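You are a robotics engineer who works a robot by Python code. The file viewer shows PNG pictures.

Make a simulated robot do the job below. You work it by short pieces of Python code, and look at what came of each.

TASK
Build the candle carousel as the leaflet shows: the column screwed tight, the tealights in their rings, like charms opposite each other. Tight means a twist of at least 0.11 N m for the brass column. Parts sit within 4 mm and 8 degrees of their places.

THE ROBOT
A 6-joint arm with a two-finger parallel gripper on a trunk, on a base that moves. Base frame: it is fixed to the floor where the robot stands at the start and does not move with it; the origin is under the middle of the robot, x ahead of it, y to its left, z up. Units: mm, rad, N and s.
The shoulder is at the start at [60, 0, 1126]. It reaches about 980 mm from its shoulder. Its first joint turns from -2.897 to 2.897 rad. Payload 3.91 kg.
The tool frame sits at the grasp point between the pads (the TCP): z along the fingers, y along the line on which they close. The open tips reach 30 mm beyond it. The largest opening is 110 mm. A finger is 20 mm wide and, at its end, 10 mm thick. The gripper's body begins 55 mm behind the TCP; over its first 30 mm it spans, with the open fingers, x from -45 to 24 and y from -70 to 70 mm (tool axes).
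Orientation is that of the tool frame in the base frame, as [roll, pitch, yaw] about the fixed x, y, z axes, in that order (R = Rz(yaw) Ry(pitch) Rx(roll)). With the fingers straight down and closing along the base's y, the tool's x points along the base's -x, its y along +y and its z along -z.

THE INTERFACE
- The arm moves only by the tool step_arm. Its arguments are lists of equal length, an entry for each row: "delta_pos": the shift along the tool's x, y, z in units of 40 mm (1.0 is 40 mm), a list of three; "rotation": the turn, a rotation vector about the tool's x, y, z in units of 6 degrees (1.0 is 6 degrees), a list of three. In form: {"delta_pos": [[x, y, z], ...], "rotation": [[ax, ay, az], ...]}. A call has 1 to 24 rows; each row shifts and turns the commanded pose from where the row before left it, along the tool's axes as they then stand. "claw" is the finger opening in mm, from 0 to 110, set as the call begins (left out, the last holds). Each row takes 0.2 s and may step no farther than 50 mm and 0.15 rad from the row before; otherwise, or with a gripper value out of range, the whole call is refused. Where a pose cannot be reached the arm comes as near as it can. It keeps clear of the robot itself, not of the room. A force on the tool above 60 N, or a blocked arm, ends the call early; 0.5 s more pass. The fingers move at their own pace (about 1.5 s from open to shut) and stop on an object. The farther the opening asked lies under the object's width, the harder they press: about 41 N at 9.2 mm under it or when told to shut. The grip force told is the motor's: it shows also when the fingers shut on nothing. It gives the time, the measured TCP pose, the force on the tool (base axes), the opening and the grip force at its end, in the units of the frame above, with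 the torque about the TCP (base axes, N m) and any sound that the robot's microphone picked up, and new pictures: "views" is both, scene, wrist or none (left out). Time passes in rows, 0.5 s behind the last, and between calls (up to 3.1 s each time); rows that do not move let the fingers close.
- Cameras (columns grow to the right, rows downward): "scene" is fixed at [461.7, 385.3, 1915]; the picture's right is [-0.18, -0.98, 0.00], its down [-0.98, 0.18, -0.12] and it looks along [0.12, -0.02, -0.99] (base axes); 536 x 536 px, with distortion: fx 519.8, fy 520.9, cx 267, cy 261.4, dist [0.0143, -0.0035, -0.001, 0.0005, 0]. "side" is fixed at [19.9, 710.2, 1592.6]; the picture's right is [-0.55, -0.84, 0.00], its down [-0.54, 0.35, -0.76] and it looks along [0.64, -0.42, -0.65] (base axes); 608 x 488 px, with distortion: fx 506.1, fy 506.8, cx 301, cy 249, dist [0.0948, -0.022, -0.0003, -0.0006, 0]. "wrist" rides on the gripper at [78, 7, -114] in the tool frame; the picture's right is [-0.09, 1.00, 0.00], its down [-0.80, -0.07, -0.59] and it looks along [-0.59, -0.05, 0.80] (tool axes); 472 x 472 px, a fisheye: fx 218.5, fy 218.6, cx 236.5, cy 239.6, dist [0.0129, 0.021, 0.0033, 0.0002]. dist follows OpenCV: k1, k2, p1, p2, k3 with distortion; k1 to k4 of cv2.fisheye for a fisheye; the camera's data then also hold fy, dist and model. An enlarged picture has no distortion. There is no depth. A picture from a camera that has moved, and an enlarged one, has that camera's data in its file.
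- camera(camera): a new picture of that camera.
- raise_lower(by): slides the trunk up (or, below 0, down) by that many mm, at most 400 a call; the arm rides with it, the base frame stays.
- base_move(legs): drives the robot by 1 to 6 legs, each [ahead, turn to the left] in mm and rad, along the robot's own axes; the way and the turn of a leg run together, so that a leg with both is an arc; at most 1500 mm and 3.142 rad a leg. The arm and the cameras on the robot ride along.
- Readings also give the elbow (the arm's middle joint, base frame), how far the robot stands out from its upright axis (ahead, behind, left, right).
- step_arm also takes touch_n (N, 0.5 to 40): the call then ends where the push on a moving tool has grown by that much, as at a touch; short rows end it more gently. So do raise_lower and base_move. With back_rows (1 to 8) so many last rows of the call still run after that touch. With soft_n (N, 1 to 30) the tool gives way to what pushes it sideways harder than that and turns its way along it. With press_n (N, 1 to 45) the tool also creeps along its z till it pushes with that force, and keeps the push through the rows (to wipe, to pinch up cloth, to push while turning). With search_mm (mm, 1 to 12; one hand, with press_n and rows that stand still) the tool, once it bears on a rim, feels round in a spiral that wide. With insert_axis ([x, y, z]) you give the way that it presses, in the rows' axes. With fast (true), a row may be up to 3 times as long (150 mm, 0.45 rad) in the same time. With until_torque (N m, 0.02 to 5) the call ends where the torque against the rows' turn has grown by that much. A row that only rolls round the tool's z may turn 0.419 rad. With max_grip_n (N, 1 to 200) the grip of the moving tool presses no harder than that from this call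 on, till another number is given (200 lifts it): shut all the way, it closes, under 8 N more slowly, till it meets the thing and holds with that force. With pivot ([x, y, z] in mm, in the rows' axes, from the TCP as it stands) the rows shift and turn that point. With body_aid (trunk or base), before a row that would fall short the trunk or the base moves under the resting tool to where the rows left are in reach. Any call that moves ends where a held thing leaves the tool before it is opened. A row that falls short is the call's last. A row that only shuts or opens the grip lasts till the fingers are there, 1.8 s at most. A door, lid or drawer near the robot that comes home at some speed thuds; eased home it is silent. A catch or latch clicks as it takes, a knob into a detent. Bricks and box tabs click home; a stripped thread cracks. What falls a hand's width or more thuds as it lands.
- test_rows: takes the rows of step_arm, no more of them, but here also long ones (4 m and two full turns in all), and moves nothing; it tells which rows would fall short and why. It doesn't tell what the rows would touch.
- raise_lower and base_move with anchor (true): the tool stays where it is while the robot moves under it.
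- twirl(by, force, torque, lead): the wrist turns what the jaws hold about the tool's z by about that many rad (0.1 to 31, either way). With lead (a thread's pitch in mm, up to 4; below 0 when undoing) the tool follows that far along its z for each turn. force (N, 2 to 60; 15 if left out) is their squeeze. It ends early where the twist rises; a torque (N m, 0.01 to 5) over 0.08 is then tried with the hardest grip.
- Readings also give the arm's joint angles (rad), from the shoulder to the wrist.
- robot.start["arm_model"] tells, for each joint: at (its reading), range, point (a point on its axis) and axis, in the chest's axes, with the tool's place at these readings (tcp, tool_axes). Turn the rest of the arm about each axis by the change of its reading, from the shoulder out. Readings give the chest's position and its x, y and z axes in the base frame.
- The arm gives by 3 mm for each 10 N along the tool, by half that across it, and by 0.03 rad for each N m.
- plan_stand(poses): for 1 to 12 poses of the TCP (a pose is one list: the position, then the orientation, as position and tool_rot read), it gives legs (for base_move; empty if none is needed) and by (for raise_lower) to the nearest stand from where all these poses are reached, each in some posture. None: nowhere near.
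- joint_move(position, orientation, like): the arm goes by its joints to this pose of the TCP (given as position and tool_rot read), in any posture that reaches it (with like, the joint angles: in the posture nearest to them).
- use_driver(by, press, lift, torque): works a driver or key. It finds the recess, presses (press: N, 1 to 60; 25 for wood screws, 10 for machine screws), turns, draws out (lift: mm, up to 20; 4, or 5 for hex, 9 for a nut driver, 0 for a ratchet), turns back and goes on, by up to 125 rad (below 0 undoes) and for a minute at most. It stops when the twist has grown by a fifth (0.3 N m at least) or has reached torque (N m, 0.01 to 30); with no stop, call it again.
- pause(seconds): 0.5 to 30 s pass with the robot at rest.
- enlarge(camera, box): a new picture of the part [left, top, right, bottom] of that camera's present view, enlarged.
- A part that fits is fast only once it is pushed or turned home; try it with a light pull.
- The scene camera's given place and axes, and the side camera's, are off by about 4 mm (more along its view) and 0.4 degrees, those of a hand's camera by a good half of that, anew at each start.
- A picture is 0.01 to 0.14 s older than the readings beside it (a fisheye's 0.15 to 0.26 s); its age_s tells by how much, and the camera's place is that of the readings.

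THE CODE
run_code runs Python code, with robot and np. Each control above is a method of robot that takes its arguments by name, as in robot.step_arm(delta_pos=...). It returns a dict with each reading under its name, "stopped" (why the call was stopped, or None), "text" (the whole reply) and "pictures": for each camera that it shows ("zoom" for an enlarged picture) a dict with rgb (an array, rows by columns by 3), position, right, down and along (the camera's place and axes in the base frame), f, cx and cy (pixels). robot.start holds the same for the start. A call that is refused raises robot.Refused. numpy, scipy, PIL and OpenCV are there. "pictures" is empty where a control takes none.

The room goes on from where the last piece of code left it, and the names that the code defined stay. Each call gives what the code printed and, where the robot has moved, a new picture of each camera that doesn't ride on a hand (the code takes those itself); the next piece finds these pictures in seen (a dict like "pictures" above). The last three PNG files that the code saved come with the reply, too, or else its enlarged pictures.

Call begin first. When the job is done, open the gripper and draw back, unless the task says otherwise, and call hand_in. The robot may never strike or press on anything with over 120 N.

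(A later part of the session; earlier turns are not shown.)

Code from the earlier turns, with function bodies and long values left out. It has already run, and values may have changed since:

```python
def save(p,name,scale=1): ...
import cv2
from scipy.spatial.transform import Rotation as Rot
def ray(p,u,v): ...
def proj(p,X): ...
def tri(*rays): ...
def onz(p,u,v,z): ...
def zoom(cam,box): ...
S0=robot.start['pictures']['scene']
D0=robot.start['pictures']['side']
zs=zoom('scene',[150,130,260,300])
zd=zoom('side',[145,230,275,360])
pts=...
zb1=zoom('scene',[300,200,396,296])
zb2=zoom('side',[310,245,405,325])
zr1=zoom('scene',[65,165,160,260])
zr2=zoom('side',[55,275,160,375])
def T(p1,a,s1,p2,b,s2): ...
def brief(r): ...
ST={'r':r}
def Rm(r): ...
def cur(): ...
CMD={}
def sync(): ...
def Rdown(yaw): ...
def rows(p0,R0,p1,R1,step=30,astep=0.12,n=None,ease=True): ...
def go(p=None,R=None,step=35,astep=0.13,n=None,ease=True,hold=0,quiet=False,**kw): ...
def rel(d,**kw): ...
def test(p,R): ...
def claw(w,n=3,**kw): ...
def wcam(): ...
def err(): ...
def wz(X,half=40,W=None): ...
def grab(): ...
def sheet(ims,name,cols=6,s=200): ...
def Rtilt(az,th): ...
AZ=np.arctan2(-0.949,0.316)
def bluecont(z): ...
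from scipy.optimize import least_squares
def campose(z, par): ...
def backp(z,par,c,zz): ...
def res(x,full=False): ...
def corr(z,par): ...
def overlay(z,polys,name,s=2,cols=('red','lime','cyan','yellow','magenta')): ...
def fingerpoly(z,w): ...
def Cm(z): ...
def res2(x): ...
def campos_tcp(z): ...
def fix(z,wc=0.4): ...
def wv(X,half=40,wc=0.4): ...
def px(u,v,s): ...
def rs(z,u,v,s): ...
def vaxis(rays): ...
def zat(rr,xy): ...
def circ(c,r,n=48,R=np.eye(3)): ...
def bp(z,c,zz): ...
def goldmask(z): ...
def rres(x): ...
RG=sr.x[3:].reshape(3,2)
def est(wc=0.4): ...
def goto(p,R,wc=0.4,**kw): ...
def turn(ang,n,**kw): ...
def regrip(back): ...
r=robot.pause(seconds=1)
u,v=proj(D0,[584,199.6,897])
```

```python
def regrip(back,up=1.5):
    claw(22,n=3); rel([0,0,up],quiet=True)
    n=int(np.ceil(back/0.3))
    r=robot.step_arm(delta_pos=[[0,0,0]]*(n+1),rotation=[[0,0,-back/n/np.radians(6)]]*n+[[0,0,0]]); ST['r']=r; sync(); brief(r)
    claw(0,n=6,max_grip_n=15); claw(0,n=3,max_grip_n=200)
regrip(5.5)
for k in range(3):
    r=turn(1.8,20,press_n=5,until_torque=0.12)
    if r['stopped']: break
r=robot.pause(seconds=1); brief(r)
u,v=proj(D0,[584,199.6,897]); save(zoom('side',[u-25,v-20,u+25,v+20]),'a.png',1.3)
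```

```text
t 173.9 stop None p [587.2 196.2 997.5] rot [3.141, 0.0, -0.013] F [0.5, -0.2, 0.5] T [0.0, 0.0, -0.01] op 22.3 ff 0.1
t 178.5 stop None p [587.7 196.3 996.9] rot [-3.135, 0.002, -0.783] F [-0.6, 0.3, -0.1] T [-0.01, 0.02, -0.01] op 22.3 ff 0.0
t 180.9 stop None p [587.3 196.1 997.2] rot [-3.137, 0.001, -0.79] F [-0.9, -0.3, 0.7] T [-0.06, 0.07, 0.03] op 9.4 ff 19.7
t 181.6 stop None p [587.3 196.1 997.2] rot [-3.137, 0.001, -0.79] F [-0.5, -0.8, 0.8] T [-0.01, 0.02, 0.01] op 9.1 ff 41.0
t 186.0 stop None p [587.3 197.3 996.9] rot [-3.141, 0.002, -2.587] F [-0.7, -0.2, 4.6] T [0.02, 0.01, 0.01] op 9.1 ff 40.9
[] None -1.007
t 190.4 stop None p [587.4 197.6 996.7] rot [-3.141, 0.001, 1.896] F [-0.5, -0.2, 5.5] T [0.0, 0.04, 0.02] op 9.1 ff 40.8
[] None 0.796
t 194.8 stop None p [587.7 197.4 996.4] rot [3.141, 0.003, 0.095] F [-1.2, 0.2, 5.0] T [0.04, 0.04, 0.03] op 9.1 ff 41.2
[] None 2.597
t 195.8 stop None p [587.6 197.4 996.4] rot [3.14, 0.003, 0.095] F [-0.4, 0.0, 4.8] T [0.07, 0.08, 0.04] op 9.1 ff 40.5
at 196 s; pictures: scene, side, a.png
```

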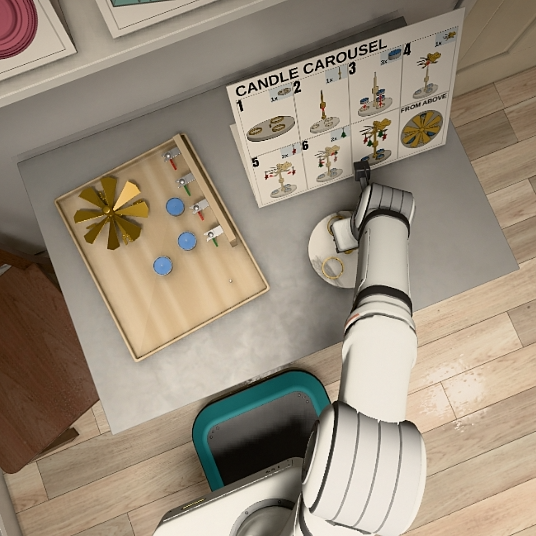

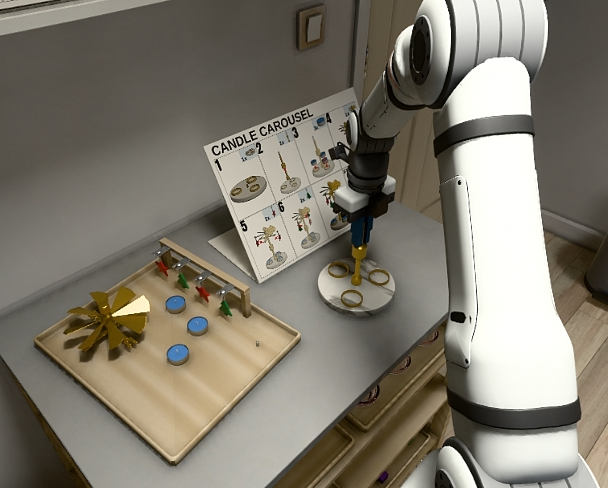

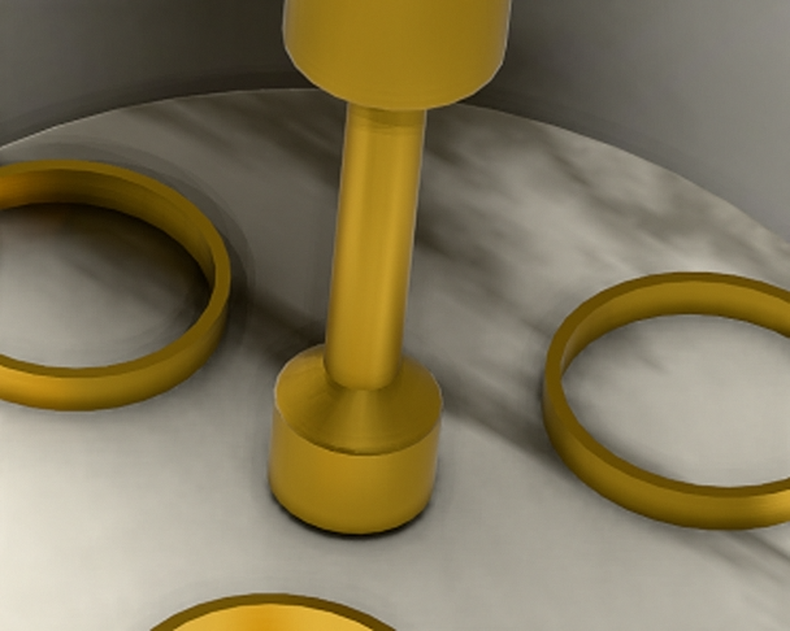

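```python
regrip(5.4)
for k in range(4):
    r=turn(1.35,20,press_n=5,until_torque=0.12)
    if r['stopped'] or r['torque'][2]>0.12: break
r=robot.pause(seconds=1); brief(r)
u,v=proj(D0,[584,199.6,897]); save(zoom('side',[u-25,v-20,u+25,v+20]),'a.png',1.3)
```

```text
t 197.1 stop None p [587.2 197.  995.9] rot [3.141, 0.003, 0.095] F [0.0, 0.9, -0.3] T [-0.01, 0.03, -0.01] op 22.2 ff 0.0
t 201.9 stop None p [587.1 197.8 996. ] rot [3.142, -0.001, -0.791] F [0.1, 0.1, 0.4] T [0.04, 0.01, 0.02] op 22.2 ff 0.1
t 204.3 stop None p [587.  196.2 994.8] rot [3.142, -0.001, -0.791] F [-0.4, 0.3, 3.0] T [-0.02, 0.05, 0.01] op 9.8 ff 21.1
t 205.0 stop None p [587.  196.2 994.8] rot [3.142, -0.001, -0.793] F [-0.6, 0.6, 2.8] T [-0.02, 0.05, 0.0] op 9.3 ff 40.6
t 209.4 stop None p [587.  196.2 994.5] rot [-3.14, -0.001, -2.139] F [-1.3, -0.1, 8.7] T [0.06, 0.09, 0.02] op 9.2 ff 41.3
[] None -1.456
t 213.8 stop None p [587.  196.2 994.3] rot [-3.142, 0.0, 2.79] F [-1.5, 0.7, 7.1] T [0.0, 0.07, 0.02] op 9.2 ff 40.7
[] None -0.098
t 218.2 stop None p [586.7 195.7 995.3] rot [3.141, 0.001, 1.442] F [-0.5, 0.2, 4.7] T [0.02, 0.07, 0.01] op 9.2 ff 40.7
[] None 1.246
t 222.6 stop None p [586.7 195.7 995.1] rot [3.14, 0.0, 0.088] F [-0.1, 0.7, 5.4] T [0.0, 0.01, 0.0] op 9.2 ff 40.6
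[] None 2.602
t 223.6 stop None p [586.7 195.7 995.1] rot [3.14, 0.0, 0.088] F [-0.2, -1.0, 4.5] T [0.04, 0.05, 0.03] op 9.2 ff 40.7
at 224 s; pictures: scene, side, a.png
```

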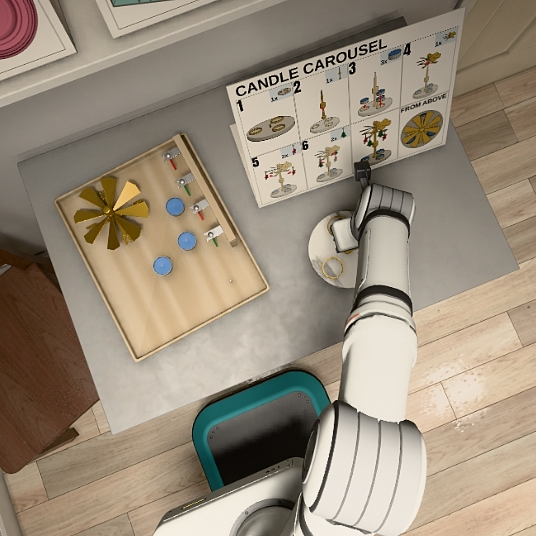

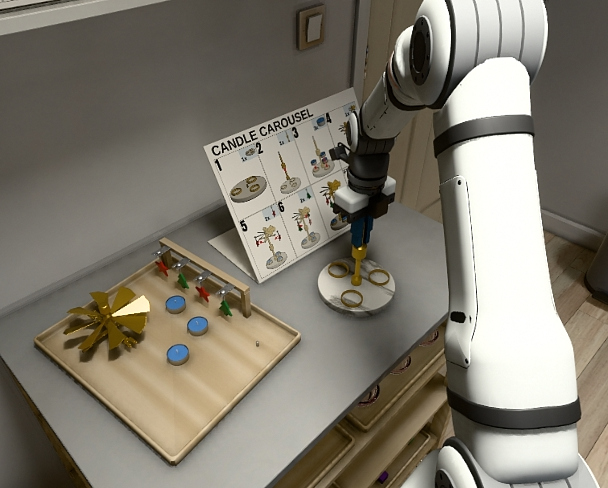

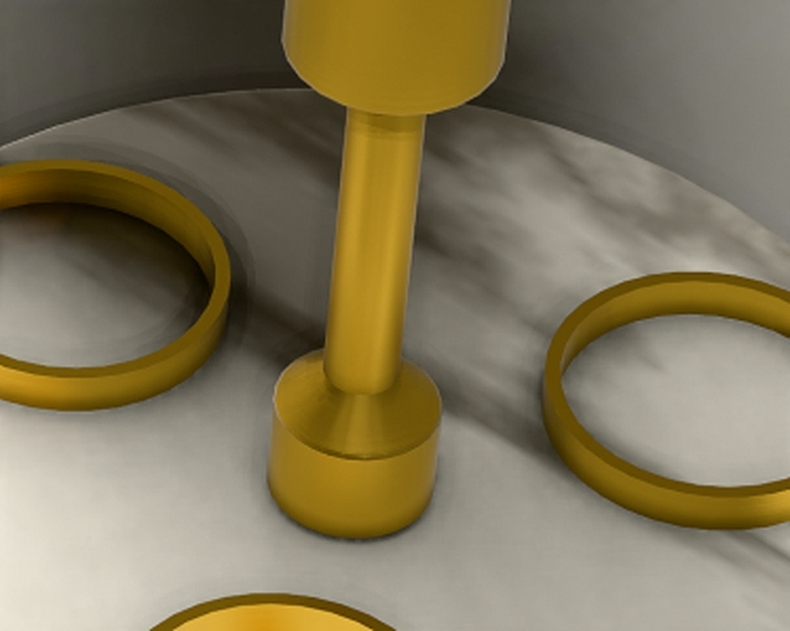

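```python
regrip(5.4,up=4)
for k in range(4):
    r=turn(1.35,22,press_n=5,until_torque=0.12)
    if r['stopped'] or r['torque'][2]>0.12: break
r=robot.pause(seconds=1); brief(r)
u,v=proj(D0,[584,199.6,897]); save(zoom('side',[u-25,v-20,u+25,v+20]),'a.png',1.3)
```

```text
t 224.9 stop None p [586.9 195.7 994.9] rot [3.14, 0.0, 0.088] F [0.3, 0.3, -0.3] T [-0.01, 0.01, 0.03] op 22.2 ff 0.1
t 229.7 stop None p [586.9 196.3 996.8] rot [-3.142, 0.0, -0.8] F [0.1, -0.8, -0.8] T [0.05, 0.01, -0.03] op 22.2 ff 0.1
t 232.5 stop None p [587.3 195.9 995.6] rot [-3.142, 0.002, -0.8] F [-0.6, 0.6, 0.0] T [0.02, -0.04, -0.01] op 9.7 ff 18.8
t 233.2 stop None p [587.4 195.9 995.6] rot [-3.142, 0.002, -0.8] F [-0.3, -0.3, -0.8] T [0.0, -0.01, -0.01] op 9.3 ff 40.9
t 238.1 stop None p [586.8 195.9 995.4] rot [3.141, 0.0, -2.147] F [-1.1, 0.6, 4.1] T [0.04, 0.02, 0.05] op 9.3 ff 41.3
[] None -1.447
t 242.9 stop None p [587.4 196.9 994.7] rot [-3.141, 0.0, 2.786] F [-0.5, 3.8, 6.8] T [0.04, 0.06, 0.0] op 9.3 ff 41.1
[] None -0.098
t 245.0 stop stopped in row 6: the torque grew by the amount asked; the commanded pose is now the measured one p [587.5 197.1 994.6] rot [3.141, -0.001, 2.483] F [-0.6, 0.3, 0.3] T [-0.04, -0.01, -0.12] op 9.3 ff 41.1
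['stopped in row 6: the torque grew by the amount asked; the commanded pose is now the measured one'] None 0.206
t 246.0 stop None p [587.5 197.1 994.6] rot [3.141, -0.001, 2.483] F [-0.4, -0.1, 0.2] T [-0.02, 0.02, -0.12] op 9.3 ff 41.4
at 246 s; pictures: scene, side, a.png
```

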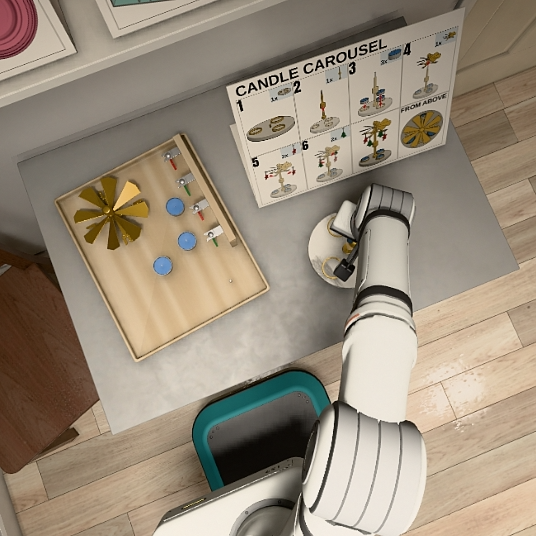

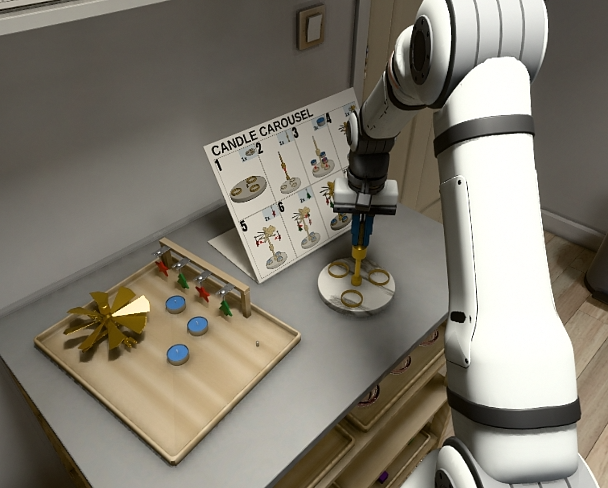

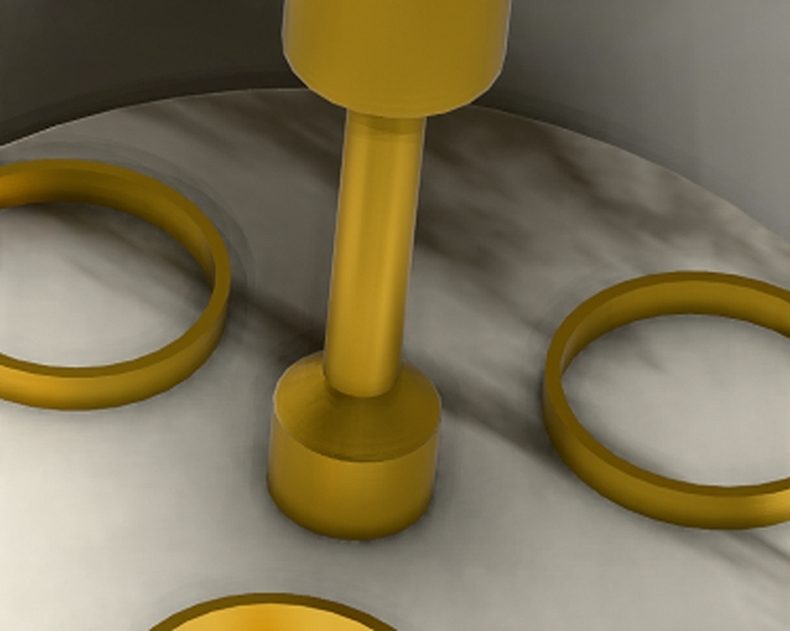

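```python
def tq(n=3):
    return np.mean([robot.pause(seconds=0.5)['torque'] for _ in range(n)],0)
tot=0
for k in range(30):
    d=0.008
    r=robot.step_arm(delta_pos=[[0,0,0]]*3,rotation=[[0,0,d/np.radians(6)],[0,0,0],[0,0,0]]); ST['r']=r; tot+=d
    t=tq(2); print(round(tot,3),r['tool_rot'][2],r['force'],r['torque'][2],t, r.get('sound'))
    if (2*t[2]+r['torque'][2])/3>0.165: break
sync()
u,v=proj(D0,[584,199.6,897]); save(zoom('side',[u-25,v-20,u+25,v+20]),'a.png',1.3)
```

```text
0.008 2.483 [-0.5, 0.3, 3.3] -0.01 [ 0.01  0.01 -0.02] None
0.016 2.475 [-2.3, -0.1, 3.3] 0.15 [0.02 0.03 0.13] None
0.024 2.47 [-0.3, -0.2, 2.9] 0.15 [0.01 0.05 0.16] None
0.032 2.462 [-0.2, 0.5, 2.3] 0.16 [0.   0.   0.15] None
0.04 2.454 [-0.8, 0.4, 5.0] 0.14 [0.02 0.06 0.13] None
0.048 2.446 [-0.3, -0.3, 4.9] 0.15 [0.04 0.02 0.17] None
0.056 2.437 [-0.6, 0.4, 2.6] 0.16 [0.03 0.03 0.14] None
0.064 2.431 [0.6, 0.5, 3.0] 0.19 [0.01 0.01 0.17] None
at 260 s; pictures: scene, side, a.png
```

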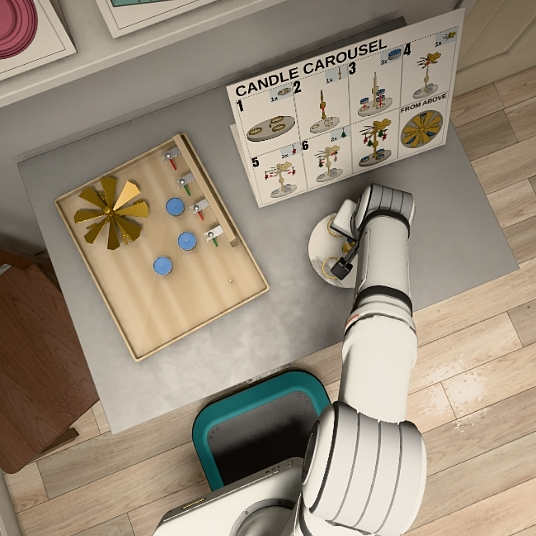

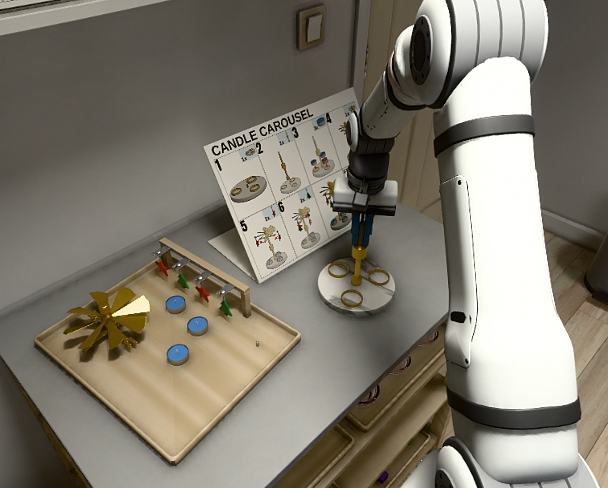

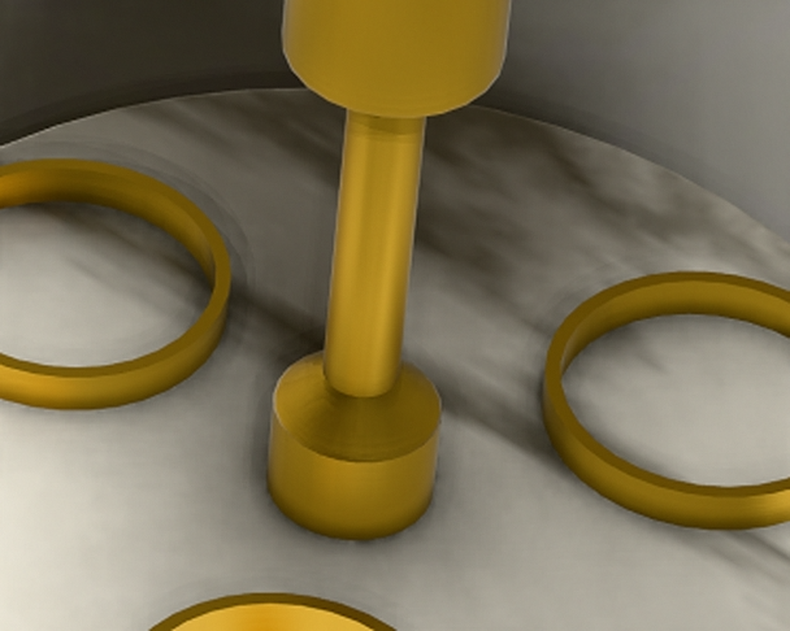

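```python
for k in range(8):
    d=0.012
    r=robot.step_arm(delta_pos=[[0,0,0]]*3,rotation=[[0,0,d/np.radians(6)],[0,0,0],[0,0,0]]); ST['r']=r; tot+=d
    t=tq(4); print(round(tot,3),r['tool_rot'][2],r['force'],r['torque'][2],t.round(3).tolist(), r.get('sound'))
    if t[2]>0.18: break
r=claw(40,n=4); print(tq(4)); sync()
go(CMD['p']+[0,0,130],step=25)
```

```text
0.076 2.418 [-0.8, 0.3, 2.3] 0.18 [0.002, 0.015, 0.132] None
0.088 2.405 [-1.2, -0.2, 2.6] 0.2 [0.01, 0.01, 0.115] None
0.1 2.391 [-2.0, 0.6, 3.2] 0.16 [0.005, 0.022, 0.135] None
0.112 2.379 [0.3, 0.1, 2.4] 0.16 [-0.005, 0.005, 0.14] None
0.124 2.37 [0.1, -0.8, 2.9] 0.16 [0.01, -0.008, 0.14] None
0.136 2.357 [-0.1, -0.4, 3.1] 0.18 [-0.008, 0.003, 0.148] None
0.148 2.344 [-0.7, -0.7, 4.5] 0.19 [0.008, 0.03, 0.145] None
0.16 2.33 [-1.3, -0.3, 5.8] 0.17 [-0.012, 0.032, 0.165] None
t 283.5 stop None p [587.8 197.1 994.5] rot [3.142, 0.004, 2.33] F [0.1, -0.5, 0.4] T [-0.02, 0.01, 0.0] op 40.3 ff 0.0
[-0.01 -0.01  0.01]
t 287.5 stop None p [ 589.   196.3 1125.6] rot [3.142, 0.005, 2.33] F [-0.3, -0.9, 0.5] T [0.0, 0.0, -0.03] op 40.3 ff 0.1
at 288 s; pictures: scene, side
```

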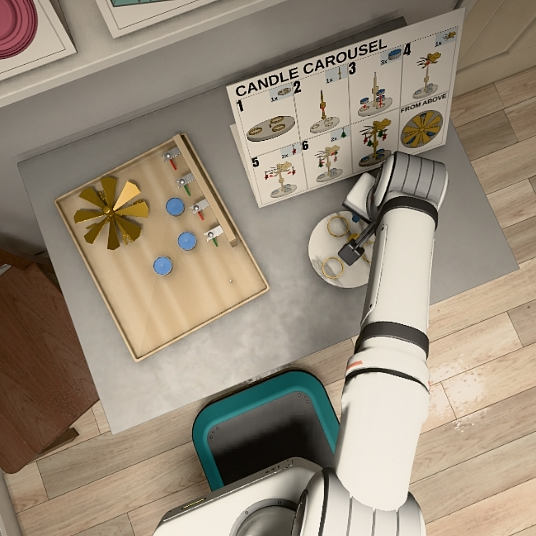

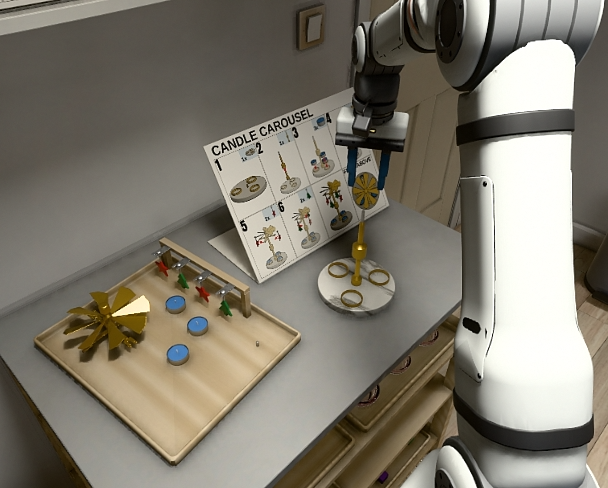

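```python
go([590,260,1125],Rdown(0.3),quiet=True)
goto([640,330,1100],Rdown(0.0),hold=2,claw=100)
L1=fix(wcam()); save(L1,'c.png',2)
go([680,600,1060],Rdown(0.3),quiet=True)
RV=[]
for p,yaw in [([725,650,1000],0.3),([735,640,1000],1.9),([735,665,1000],-1.4)]:
    go(p,Rdown(yaw),hold=2); RV.append(wv([736,653,895],100))
save(RV[0],'a.png',2);save(RV[1],'b.png',2)
```

```text
t 291.7 stop None p [ 641.6  330.1 1098.9] rot [-3.141, 0.001, -3.134] F [0.0, 0.1, 0.3] T [0.01, -0.02, 0.03] op 99.7 ff 0.1
t 296.1 stop None p [ 724.9  648.7 1000.3] rot [-3.139, 0.004, -2.837] F [-0.2, 0.5, 0.1] T [0.04, -0.01, -0.01] op 99.7 ff 0.0
t 300.3 stop None p [734.6 639.5 999.7] rot [-3.137, 0.0, -1.237] F [0.0, -0.4, -0.1] T [0.0, 0.02, -0.04] op 99.7 ff 0.1
t 304.8 stop None p [ 734.5  653.3 1000.2] rot [3.127, -0.003, 0.194] F [0.7, -0.4, -0.7] T [-0.03, -0.02, -0.01] op 99.7 ff 0.0
at 305 s; pictures: scene, side, c.png, a.png, b.png
```

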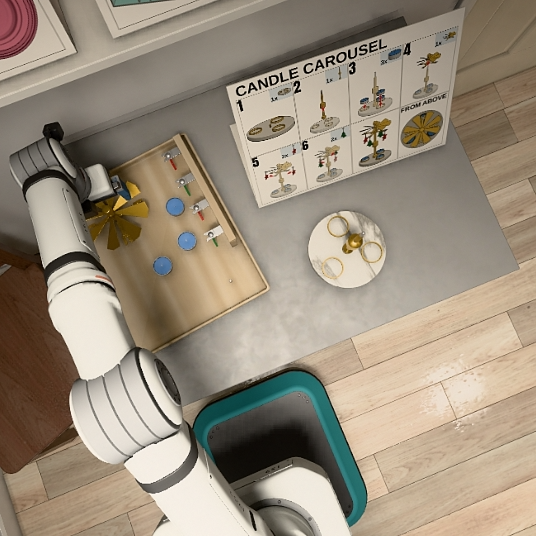

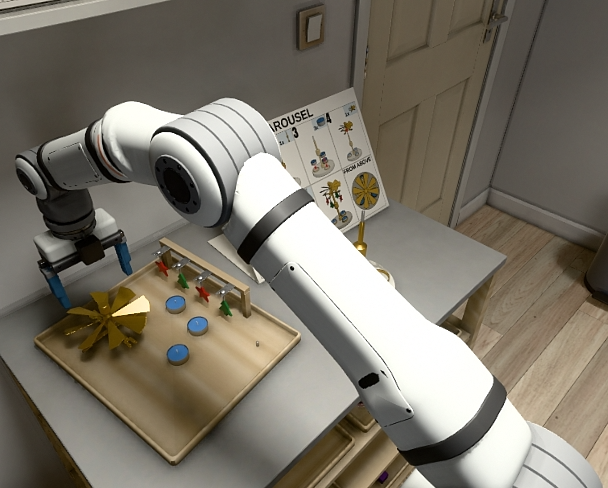

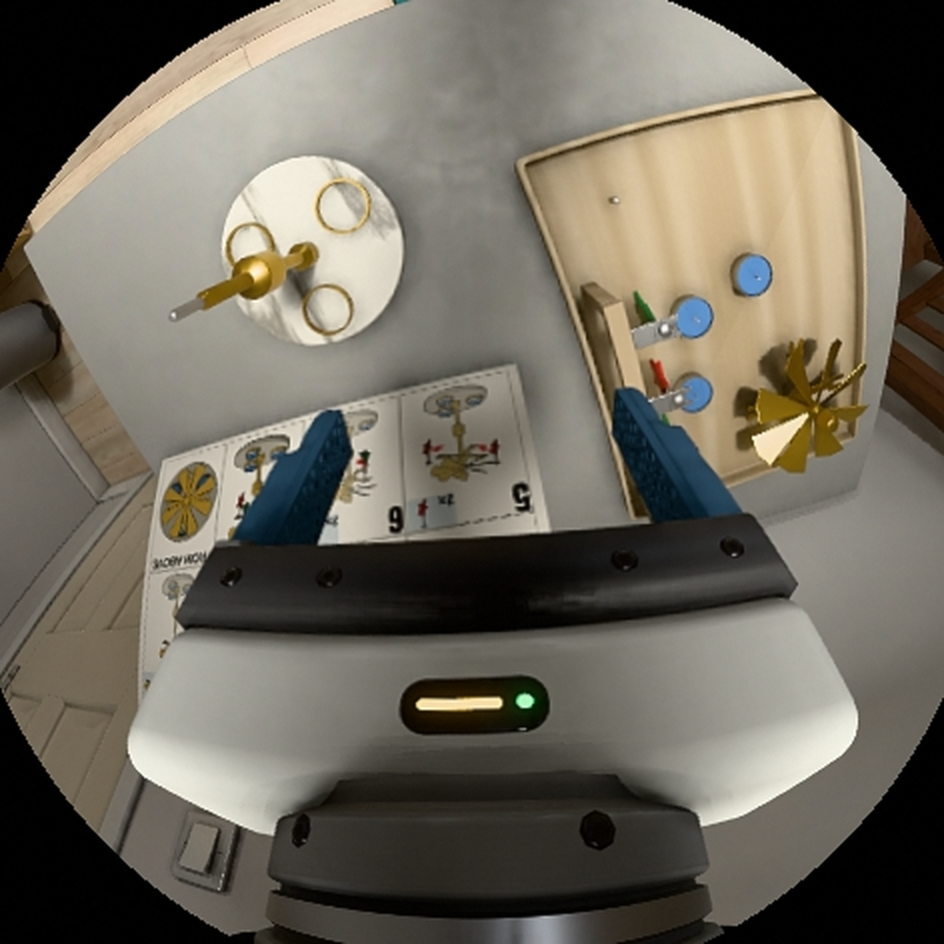

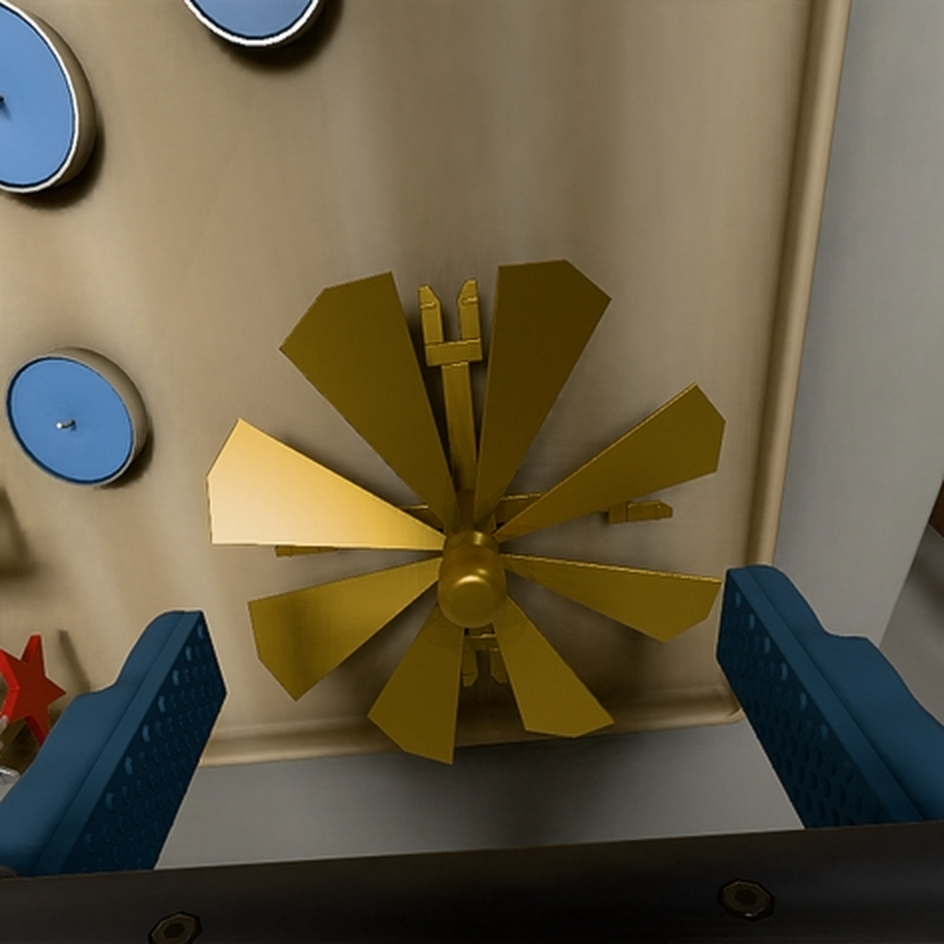

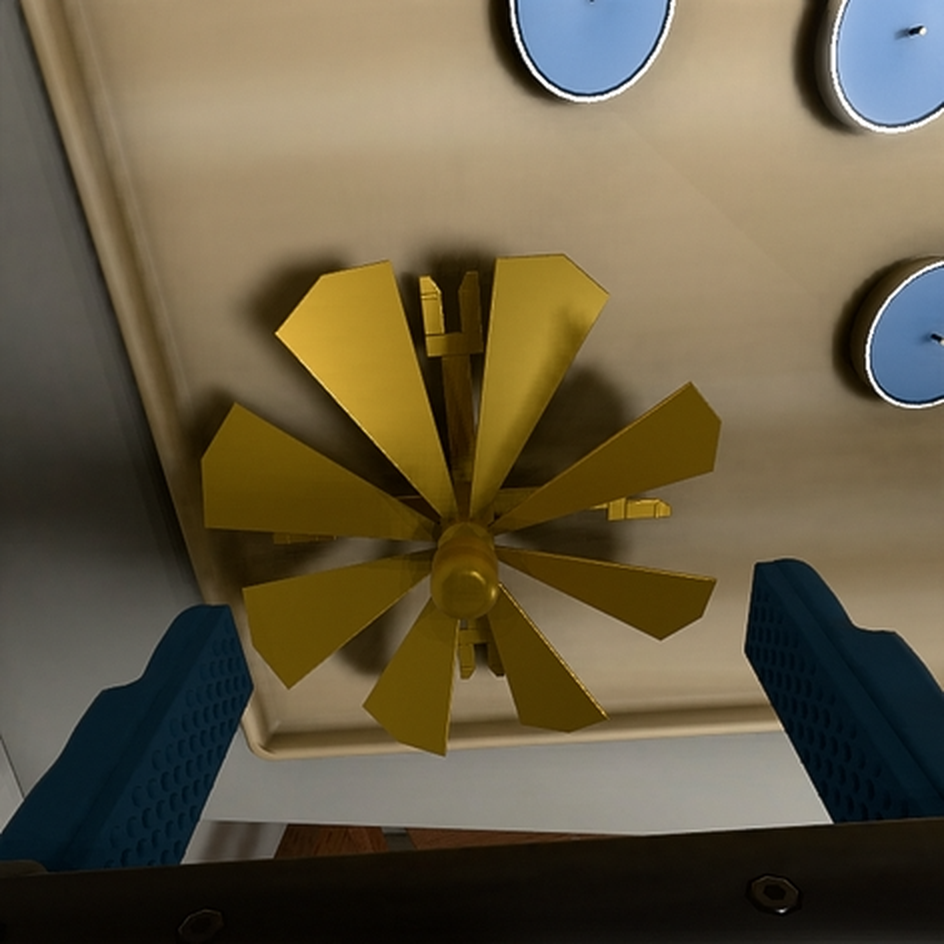

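```python
print(ST['r']['text'])
sync()
_go=go
def go(p=None,R=None,**kw):
    r=_go(p,R,**kw)
    if not r['stopped']:
        e,a=err()
        if np.linalg.norm(e)>5 or np.linalg.norm(a)>40:
            print(r['text']); sync(); raise RuntimeError('fell short %s %s'%(e,a))
    return r
go([735,640,1010],Rdown(1.9),quiet=True)
goto([735,665,1000],Rdown(0.3),quiet=True)
go([735,665,1000],Rdown(-1.3),hold=2); RV[2]=wv([736,653,895],100); save(RV[2],'a.png',2)
def T2(*a): return tri(*[rs(z,u,v,2) for z,u,v in a])
print('knob',T2((RV[0],472,600),(RV[1],466,592)))
# bright blade (view0) = blade right of the top fork in view 1
print('blade tip',T2((RV[0],206,479),(RV[1],564,254)),T2((RV[0],239,418),(RV[1],608,294)),T2((RV[0],212,543),(RV[1],496,257)))
print('blade tip',T2((RV[0],325,288),(RV[1],721,421)),T2((RV[0],280,348),(RV[1],691,382)),T2((RV[0],391,272),(RV[1],714,471)))
print('fork tip',T2((RV[0],424,286),(RV[1],668,503)), T2((RV[0],425,345),(RV[1],622,498)))
```

```text
t: 304.8
position: [734.5, 653.3, 1000.2]
tool_rot: [3.127, -0.003, 0.194]
force: [0.7, -0.4, -0.7]
torque: [-0.03, -0.02, -0.01]
opening: 99.7
finger_force: 0.0
joint angles: [-0.108, 0.902, 0.0, 1.155, -0.016, 1.082, -3.004]
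elbow: [406.9, 549.4, 1344.0]
out of reach, approached as far as the arm can: row 1 (row 1: joint 6 at its end (1 is at the shoulder); short by 1.0 mm and 0.105 rad)
joints allow a turn about the tool's z of: [5.934, 0.0]
trunk travel left (down, up): [-551.0, 59.0]
robot x, y, heading: [28.7, 425.5, 0.216]
stands out: [842.0, 260.0, 274.0, 263.0]
chest position: [26.6, 428.4, 1126.6]
chest axes: [[0.977, 0.2133, -0.0002], [-0.2133, 0.977, -0.0003], [0.0002, 0.0003, 1.0]]
t 316.6 stop None p [734.4 665.6 998.8] rot [-3.139, 0.001, 1.834] F [-0.3, 0.0, 0.4] T [0.02, 0.01, 0.0] op 99.7 ff 0.1
knob (array([737.55, 654.7 , 926.14]), [0.31, 0.31])
blade tip (array([732.87, 580.77, 895.95]), [0.24, 0.24]) (array([718.48, 586.62, 885.43]), [0.07, 0.07]) (array([748.01, 584.57, 902.01]), [0.12, 0.12])
blade tip (array([681.66, 606.28, 893.58]), [0.02, 0.02]) (array([695.26, 598.23, 901.61]), [0.09, 0.09]) (array([675.72, 620.55, 886.56]), [0.2, 0.2])
fork tip (array([679.97, 631.77, 877.81]), [3.33, 3.33]) (array([693.43, 634.45, 876.14]), [3.01, 3.01])
at 317 s; pictures: scene, side, a.png
```

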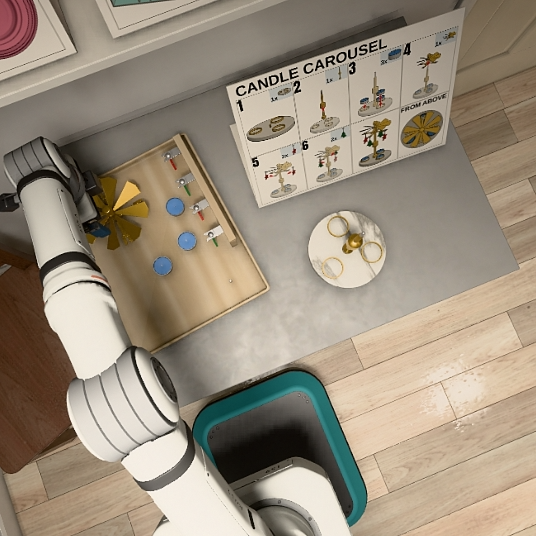

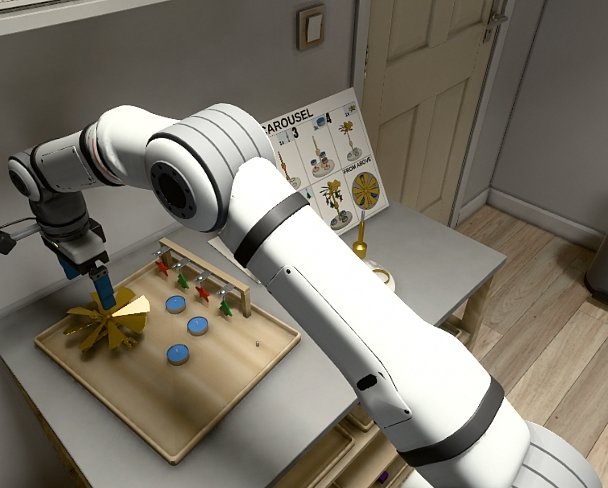

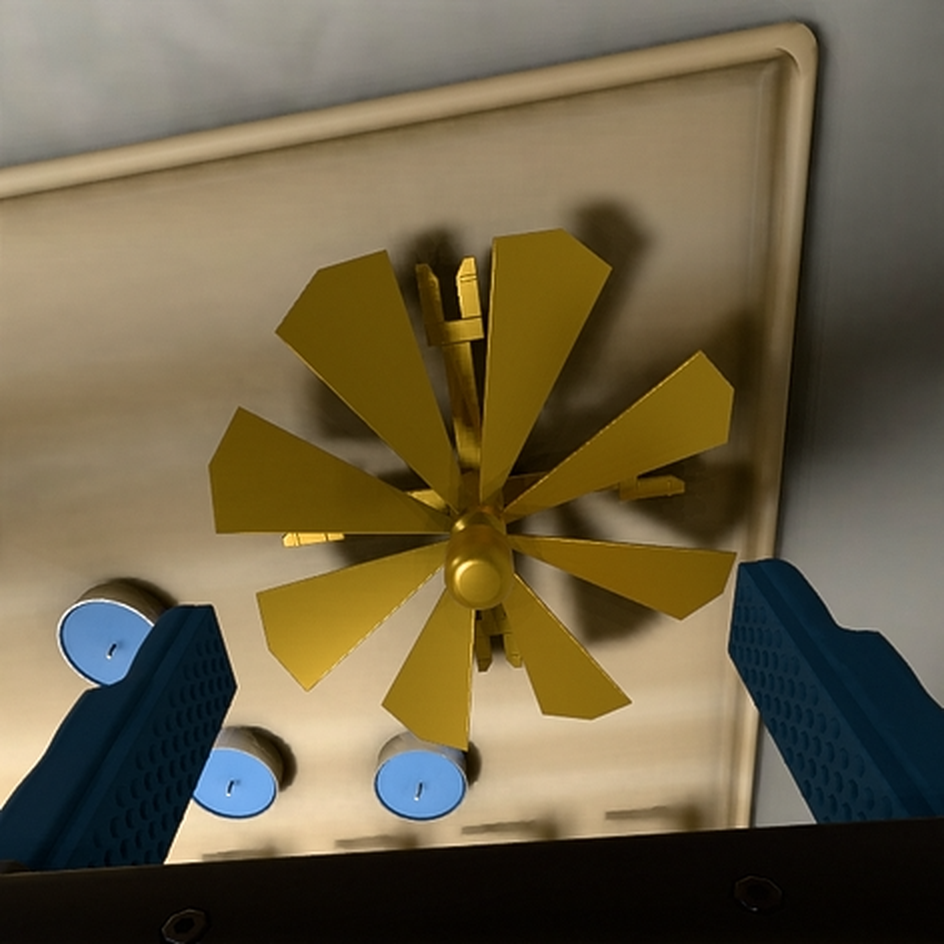

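```python
KP=[([565.3,444.4,1028.4],(zs,521,715,1.6),(zd,687,241,1.5)),
([587.2,196.8,870.15],(zb1,404,403,1.5),(zb2,449,304,1.5)),
([*RG[0],864],(zb1,320,219,1.5),(zb2,283,219,1.5)),([*RG[1],864],(zb1,603,435,1.5),(zb2,655,285,1.5)),([*RG[2],864],(zb1,275,567,1.5),(zb2,407,479,1.5)),
([737.7,531.7,859.6],(zs,277,384,1.6),(zd,262,405,1.5)),([662.4,518.8,859.6],(zs,336,557,1.6),(zd,385,526,1.5)),([620.4,575.6,859.6],(zs,213,683,1.6),(zd,276,682,1.5)),
([737.55,654.7,926.1],(zr1,347,378,1.5),(zr2,424,218,1.5)),([732.87,580.77,895.95],(zr1,705,372,1.5),(zr2,750,204,1.5)),([718.48,586.62,885.43],(zr1,697,444,1.5),(zr2,752,265,1.5)),([748.01,584.57,902.01],(zr1,671,307,1.5),(zr2,708,149,1.5))]
def fcorr(z,x):
    dR=Rot.from_rotvec(x[3:]/1000).as_matrix(); z=dict(z)
    z.update(position=z['position']+x[:3],right=dR@z['right'],down=dR@z['down'],along=dR@z['along']); return z
FC={}
for name,k in (('scene',1),('side',2)):
    def f(x):
        o=[]
        for kp in KP:
            z,u,v,s_=kp[k]; oo,d=rs(fcorr(z,x),u,v,s_); w=np.array(kp[0])-oo; o.append((w-d*(w@d))/0.4)
        return np.concatenate(o+[x[:3]/5,x[3:]/7])
    q=least_squares(f,np.zeros(6)); FC[name]=q.x; print(name,q.x,np.linalg.norm(q.fun[:-6].reshape(-1,3),axis=1)*0.4)
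def fz(cam,X,half=25,asp=None):
    base=fcorr(S0 if cam=='scene' else D0,FC[cam]); u,v=proj(base,X); a=1 if cam=='scene' else 0.8
    return fcorr(zoom(cam,[u-half,v-half*a,u+half,v+half*a]),FC[cam])
Sc,Dc=fcorr(S0,FC['scene']),fcorr(D0,FC['side'])
zsc,zdc=fcorr(zs,FC['scene']),fcorr(zd,FC['side'])
for k,(a,b) in pts.items(): print(k,tri(rs(zsc,*a,1.6),rs(zdc,*b,1.5)))
LF={}
for n,a,b in [('leafTL',(226,85),(204,146)),('leafTR',(464,8),(353,87)),('leafBL',(259,208),(259,282)),('leafBR',(446,144),(389,207))]:
    LF[n]=T(Sc,a,1,Dc,b,1)[0]; print(n,T(Sc,a,1,Dc,b,1))
print(onz(L1,257.5,182,842),onz(L1,81,230,842))
nrm=np.cross(LF['leafBL']-LF['leafBR'],LF['leafTL']-LF['leafBL']); nrm/=np.linalg.norm(nrm); 
if nrm[0]>0: nrm=-nrm
print(nrm)
zr1c,zr2c=fcorr(zr1,FC['scene']),fcorr(zr2,FC['side'])
print('fork',T(zr1c,(520,675),1.5,zr2c,(617,526),1.5),T(zr1c,(566,650),1.5,zr2c,(660,495),1.5))
```

```text
scene [-2.18 -1.03  1.03  2.03 -5.06  3.05] [0.37 0.13 0.56 0.48 0.64 0.53 0.56 0.68 0.57 0.99 0.42 0.51]
side [-5.93 -2.35 -2.06  1.75 -1.05  2.18] [0.44 0.2  0.34 0.69 0.68 1.12 0.69 0.96 0.27 2.62 0.36 0.39]
coltip (array([ 565.56,  444.15, 1028.61]), [0.13, 0.13])
star1 (array([825.31, 521.15, 922.46]), [0.29, 0.29])
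tree1 (array([768.  , 501.91, 923.15]), [0.21, 0.21])
star2 (array([711.45, 482.7 , 922.73]), [0.31, 0.31])
tree2 (array([654.29, 463.7 , 923.52]), [0.11, 0.11])
t1 (array([736.9 , 531.46, 867.11]), [0.18, 0.18])
t2 (array([663.6 , 519.73, 866.36]), [0.19, 0.19])
t3 (array([621.58, 576.42, 866.65]), [0.15, 0.15])
leafTL (array([ 857.27,  382.53, 1105.98]), [1.12, 1.12])
leafTR (array([ 917.19,  -27.44, 1107.71]), [0.73, 0.73])
leafBL (array([705.9 , 360.93, 850.95]), [0.74, 0.74])
leafBR (array([775.09, -57.78, 838.15]), [0.86, 0.86])
[707.66 360.02 842.  ] [774.75 -57.11 842.  ]
[-0.84 -0.16  0.51]
fork (array([674.89, 641.48, 863.81]), [0.32, 0.32]) (array([678.92, 629.47, 863.54]), [0.07, 0.07])
at 317 s; pictures: none, as the robot has not moved
```

```python
TL=np.array([[737.7,531.7],[662.4,518.85],[620.4,575.6]])
LEAN=np.radians(18)
def tlpose(xy,zbot,az):
    R=Rtilt(az,np.pi/2+LEAN); o=np.array([np.cos(az),np.sin(az),0])
    tip=np.array([*xy,zbot+8.5])-4*o
    return tip-30*R[:,2],R
AZO=AZ+np.pi
p,R=tlpose(TL[2],844.5,AZO)
go([640,600,1010],quiet=True)
goto(p+[0,0,45],R,claw=54,hold=2)
def fitblue(z,zz):
    c=bluecont2(z); P=bp(z,c,zz)[:,:2]
    q=least_squares(lambda x:np.linalg.norm(P-x[:2],axis=1)-x[2],[*P.mean(0),18],loss='soft_l1',f_scale=0.3); return q.x,np.std(q.fun)
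def bluecont2(z):
    a=z['rgb'].astype(float); m=((a[...,2]-a[...,0])>12).astype(np.uint8)
    m=cv2.morphologyEx(m,cv2.MORPH_CLOSE,np.ones((3,3),np.uint8))
    cs,_=cv2.findContours(m,cv2.RETR_EXTERNAL,cv2.CHAIN_APPROX_NONE)
    cs=[c[:,0].astype(float) for c in cs if len(c)>100]
    return min(cs,key=lambda c:np.linalg.norm(c.mean(0)-236))
z=wv([*TL[2],859.6],50); print(fitblue(z,859.6)); overlay(z,[(z,circ([*TL[2],859.6],19)),(z,circ([*TL[2],844.5],19))],'a.png')
```

```text
t 319.4 stop None p [618.3 581.1 924.4] rot [-3.138, 0.314, 1.893] F [0.3, 1.0, -0.1] T [-0.01, 0.02, 0.01] op 54.2 ff 0.1
(array([619.97, 574.95,  18.06]), np.float64(0.24240127724107777))
at 319 s; pictures: scene, side, a.png
```

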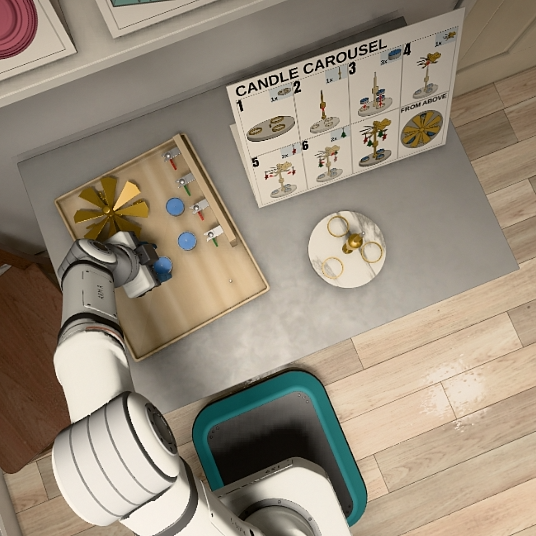

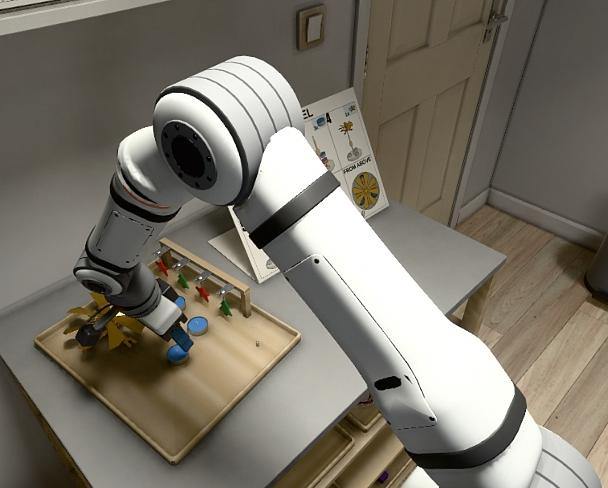

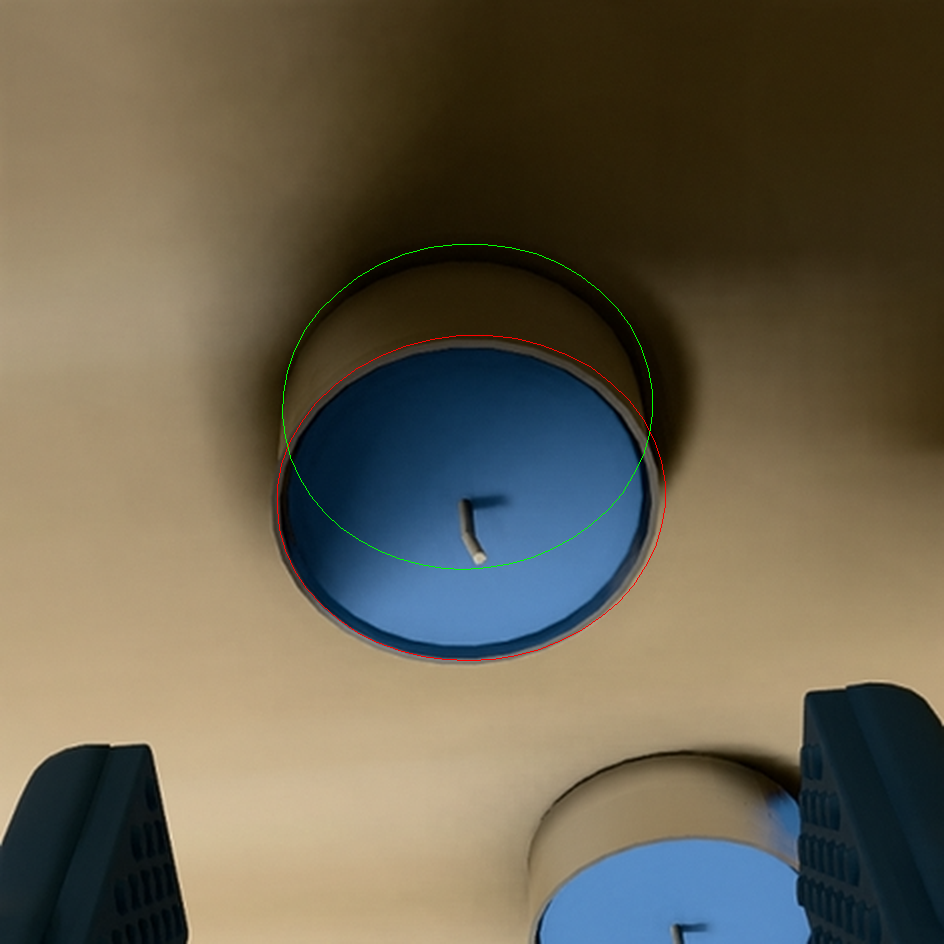

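```python
p,R=tlpose([620.2,575.3],844.5,AZO)
goto(p,R,step=12,touch_n=4)
r=claw(0,n=8,max_grip_n=8)
z=wv([*TL[2],856],50); overlay(z,[(z,circ([*TL[2],859.6],19)),(z,circ([*TL[2],844.5],19))],'a.png'); print(z['tp']-p)
save(fz('side',[*TL[2],860],25),'b.png',1.3)
rel([0,0,40],step=15,hold=2)
z=wv([*TL[2],896],50); overlay(z,[(z,circ([*TL[2],899.6],19)),(z,circ([*TL[2],884.5],19))],'c.png')
```

```text
t 322.0 stop None p [621.1 581.2 883.9] rot [-3.138, 0.314, 1.893] F [0.6, -0.2, -0.8] T [0.02, -0.02, 0.04] op 54.2 ff 0.1
t 325.3 stop None p [620.6 581.3 883.4] rot [3.133, 0.311, 1.89] F [-0.1, 0.7, 0.9] T [-0.01, 0.02, -0.04] op 36.4 ff 5.4
[0.77 0.4  0.89]
t 326.6 stop None p [618.2 581.9 923.5] rot [3.133, 0.311, 1.89] F [-0.3, 0.3, -0.3] T [-0.03, 0.05, -0.03] op 36.4 ff 5.4
at 327 s; pictures: scene, side, a.png, b.png, c.png
```

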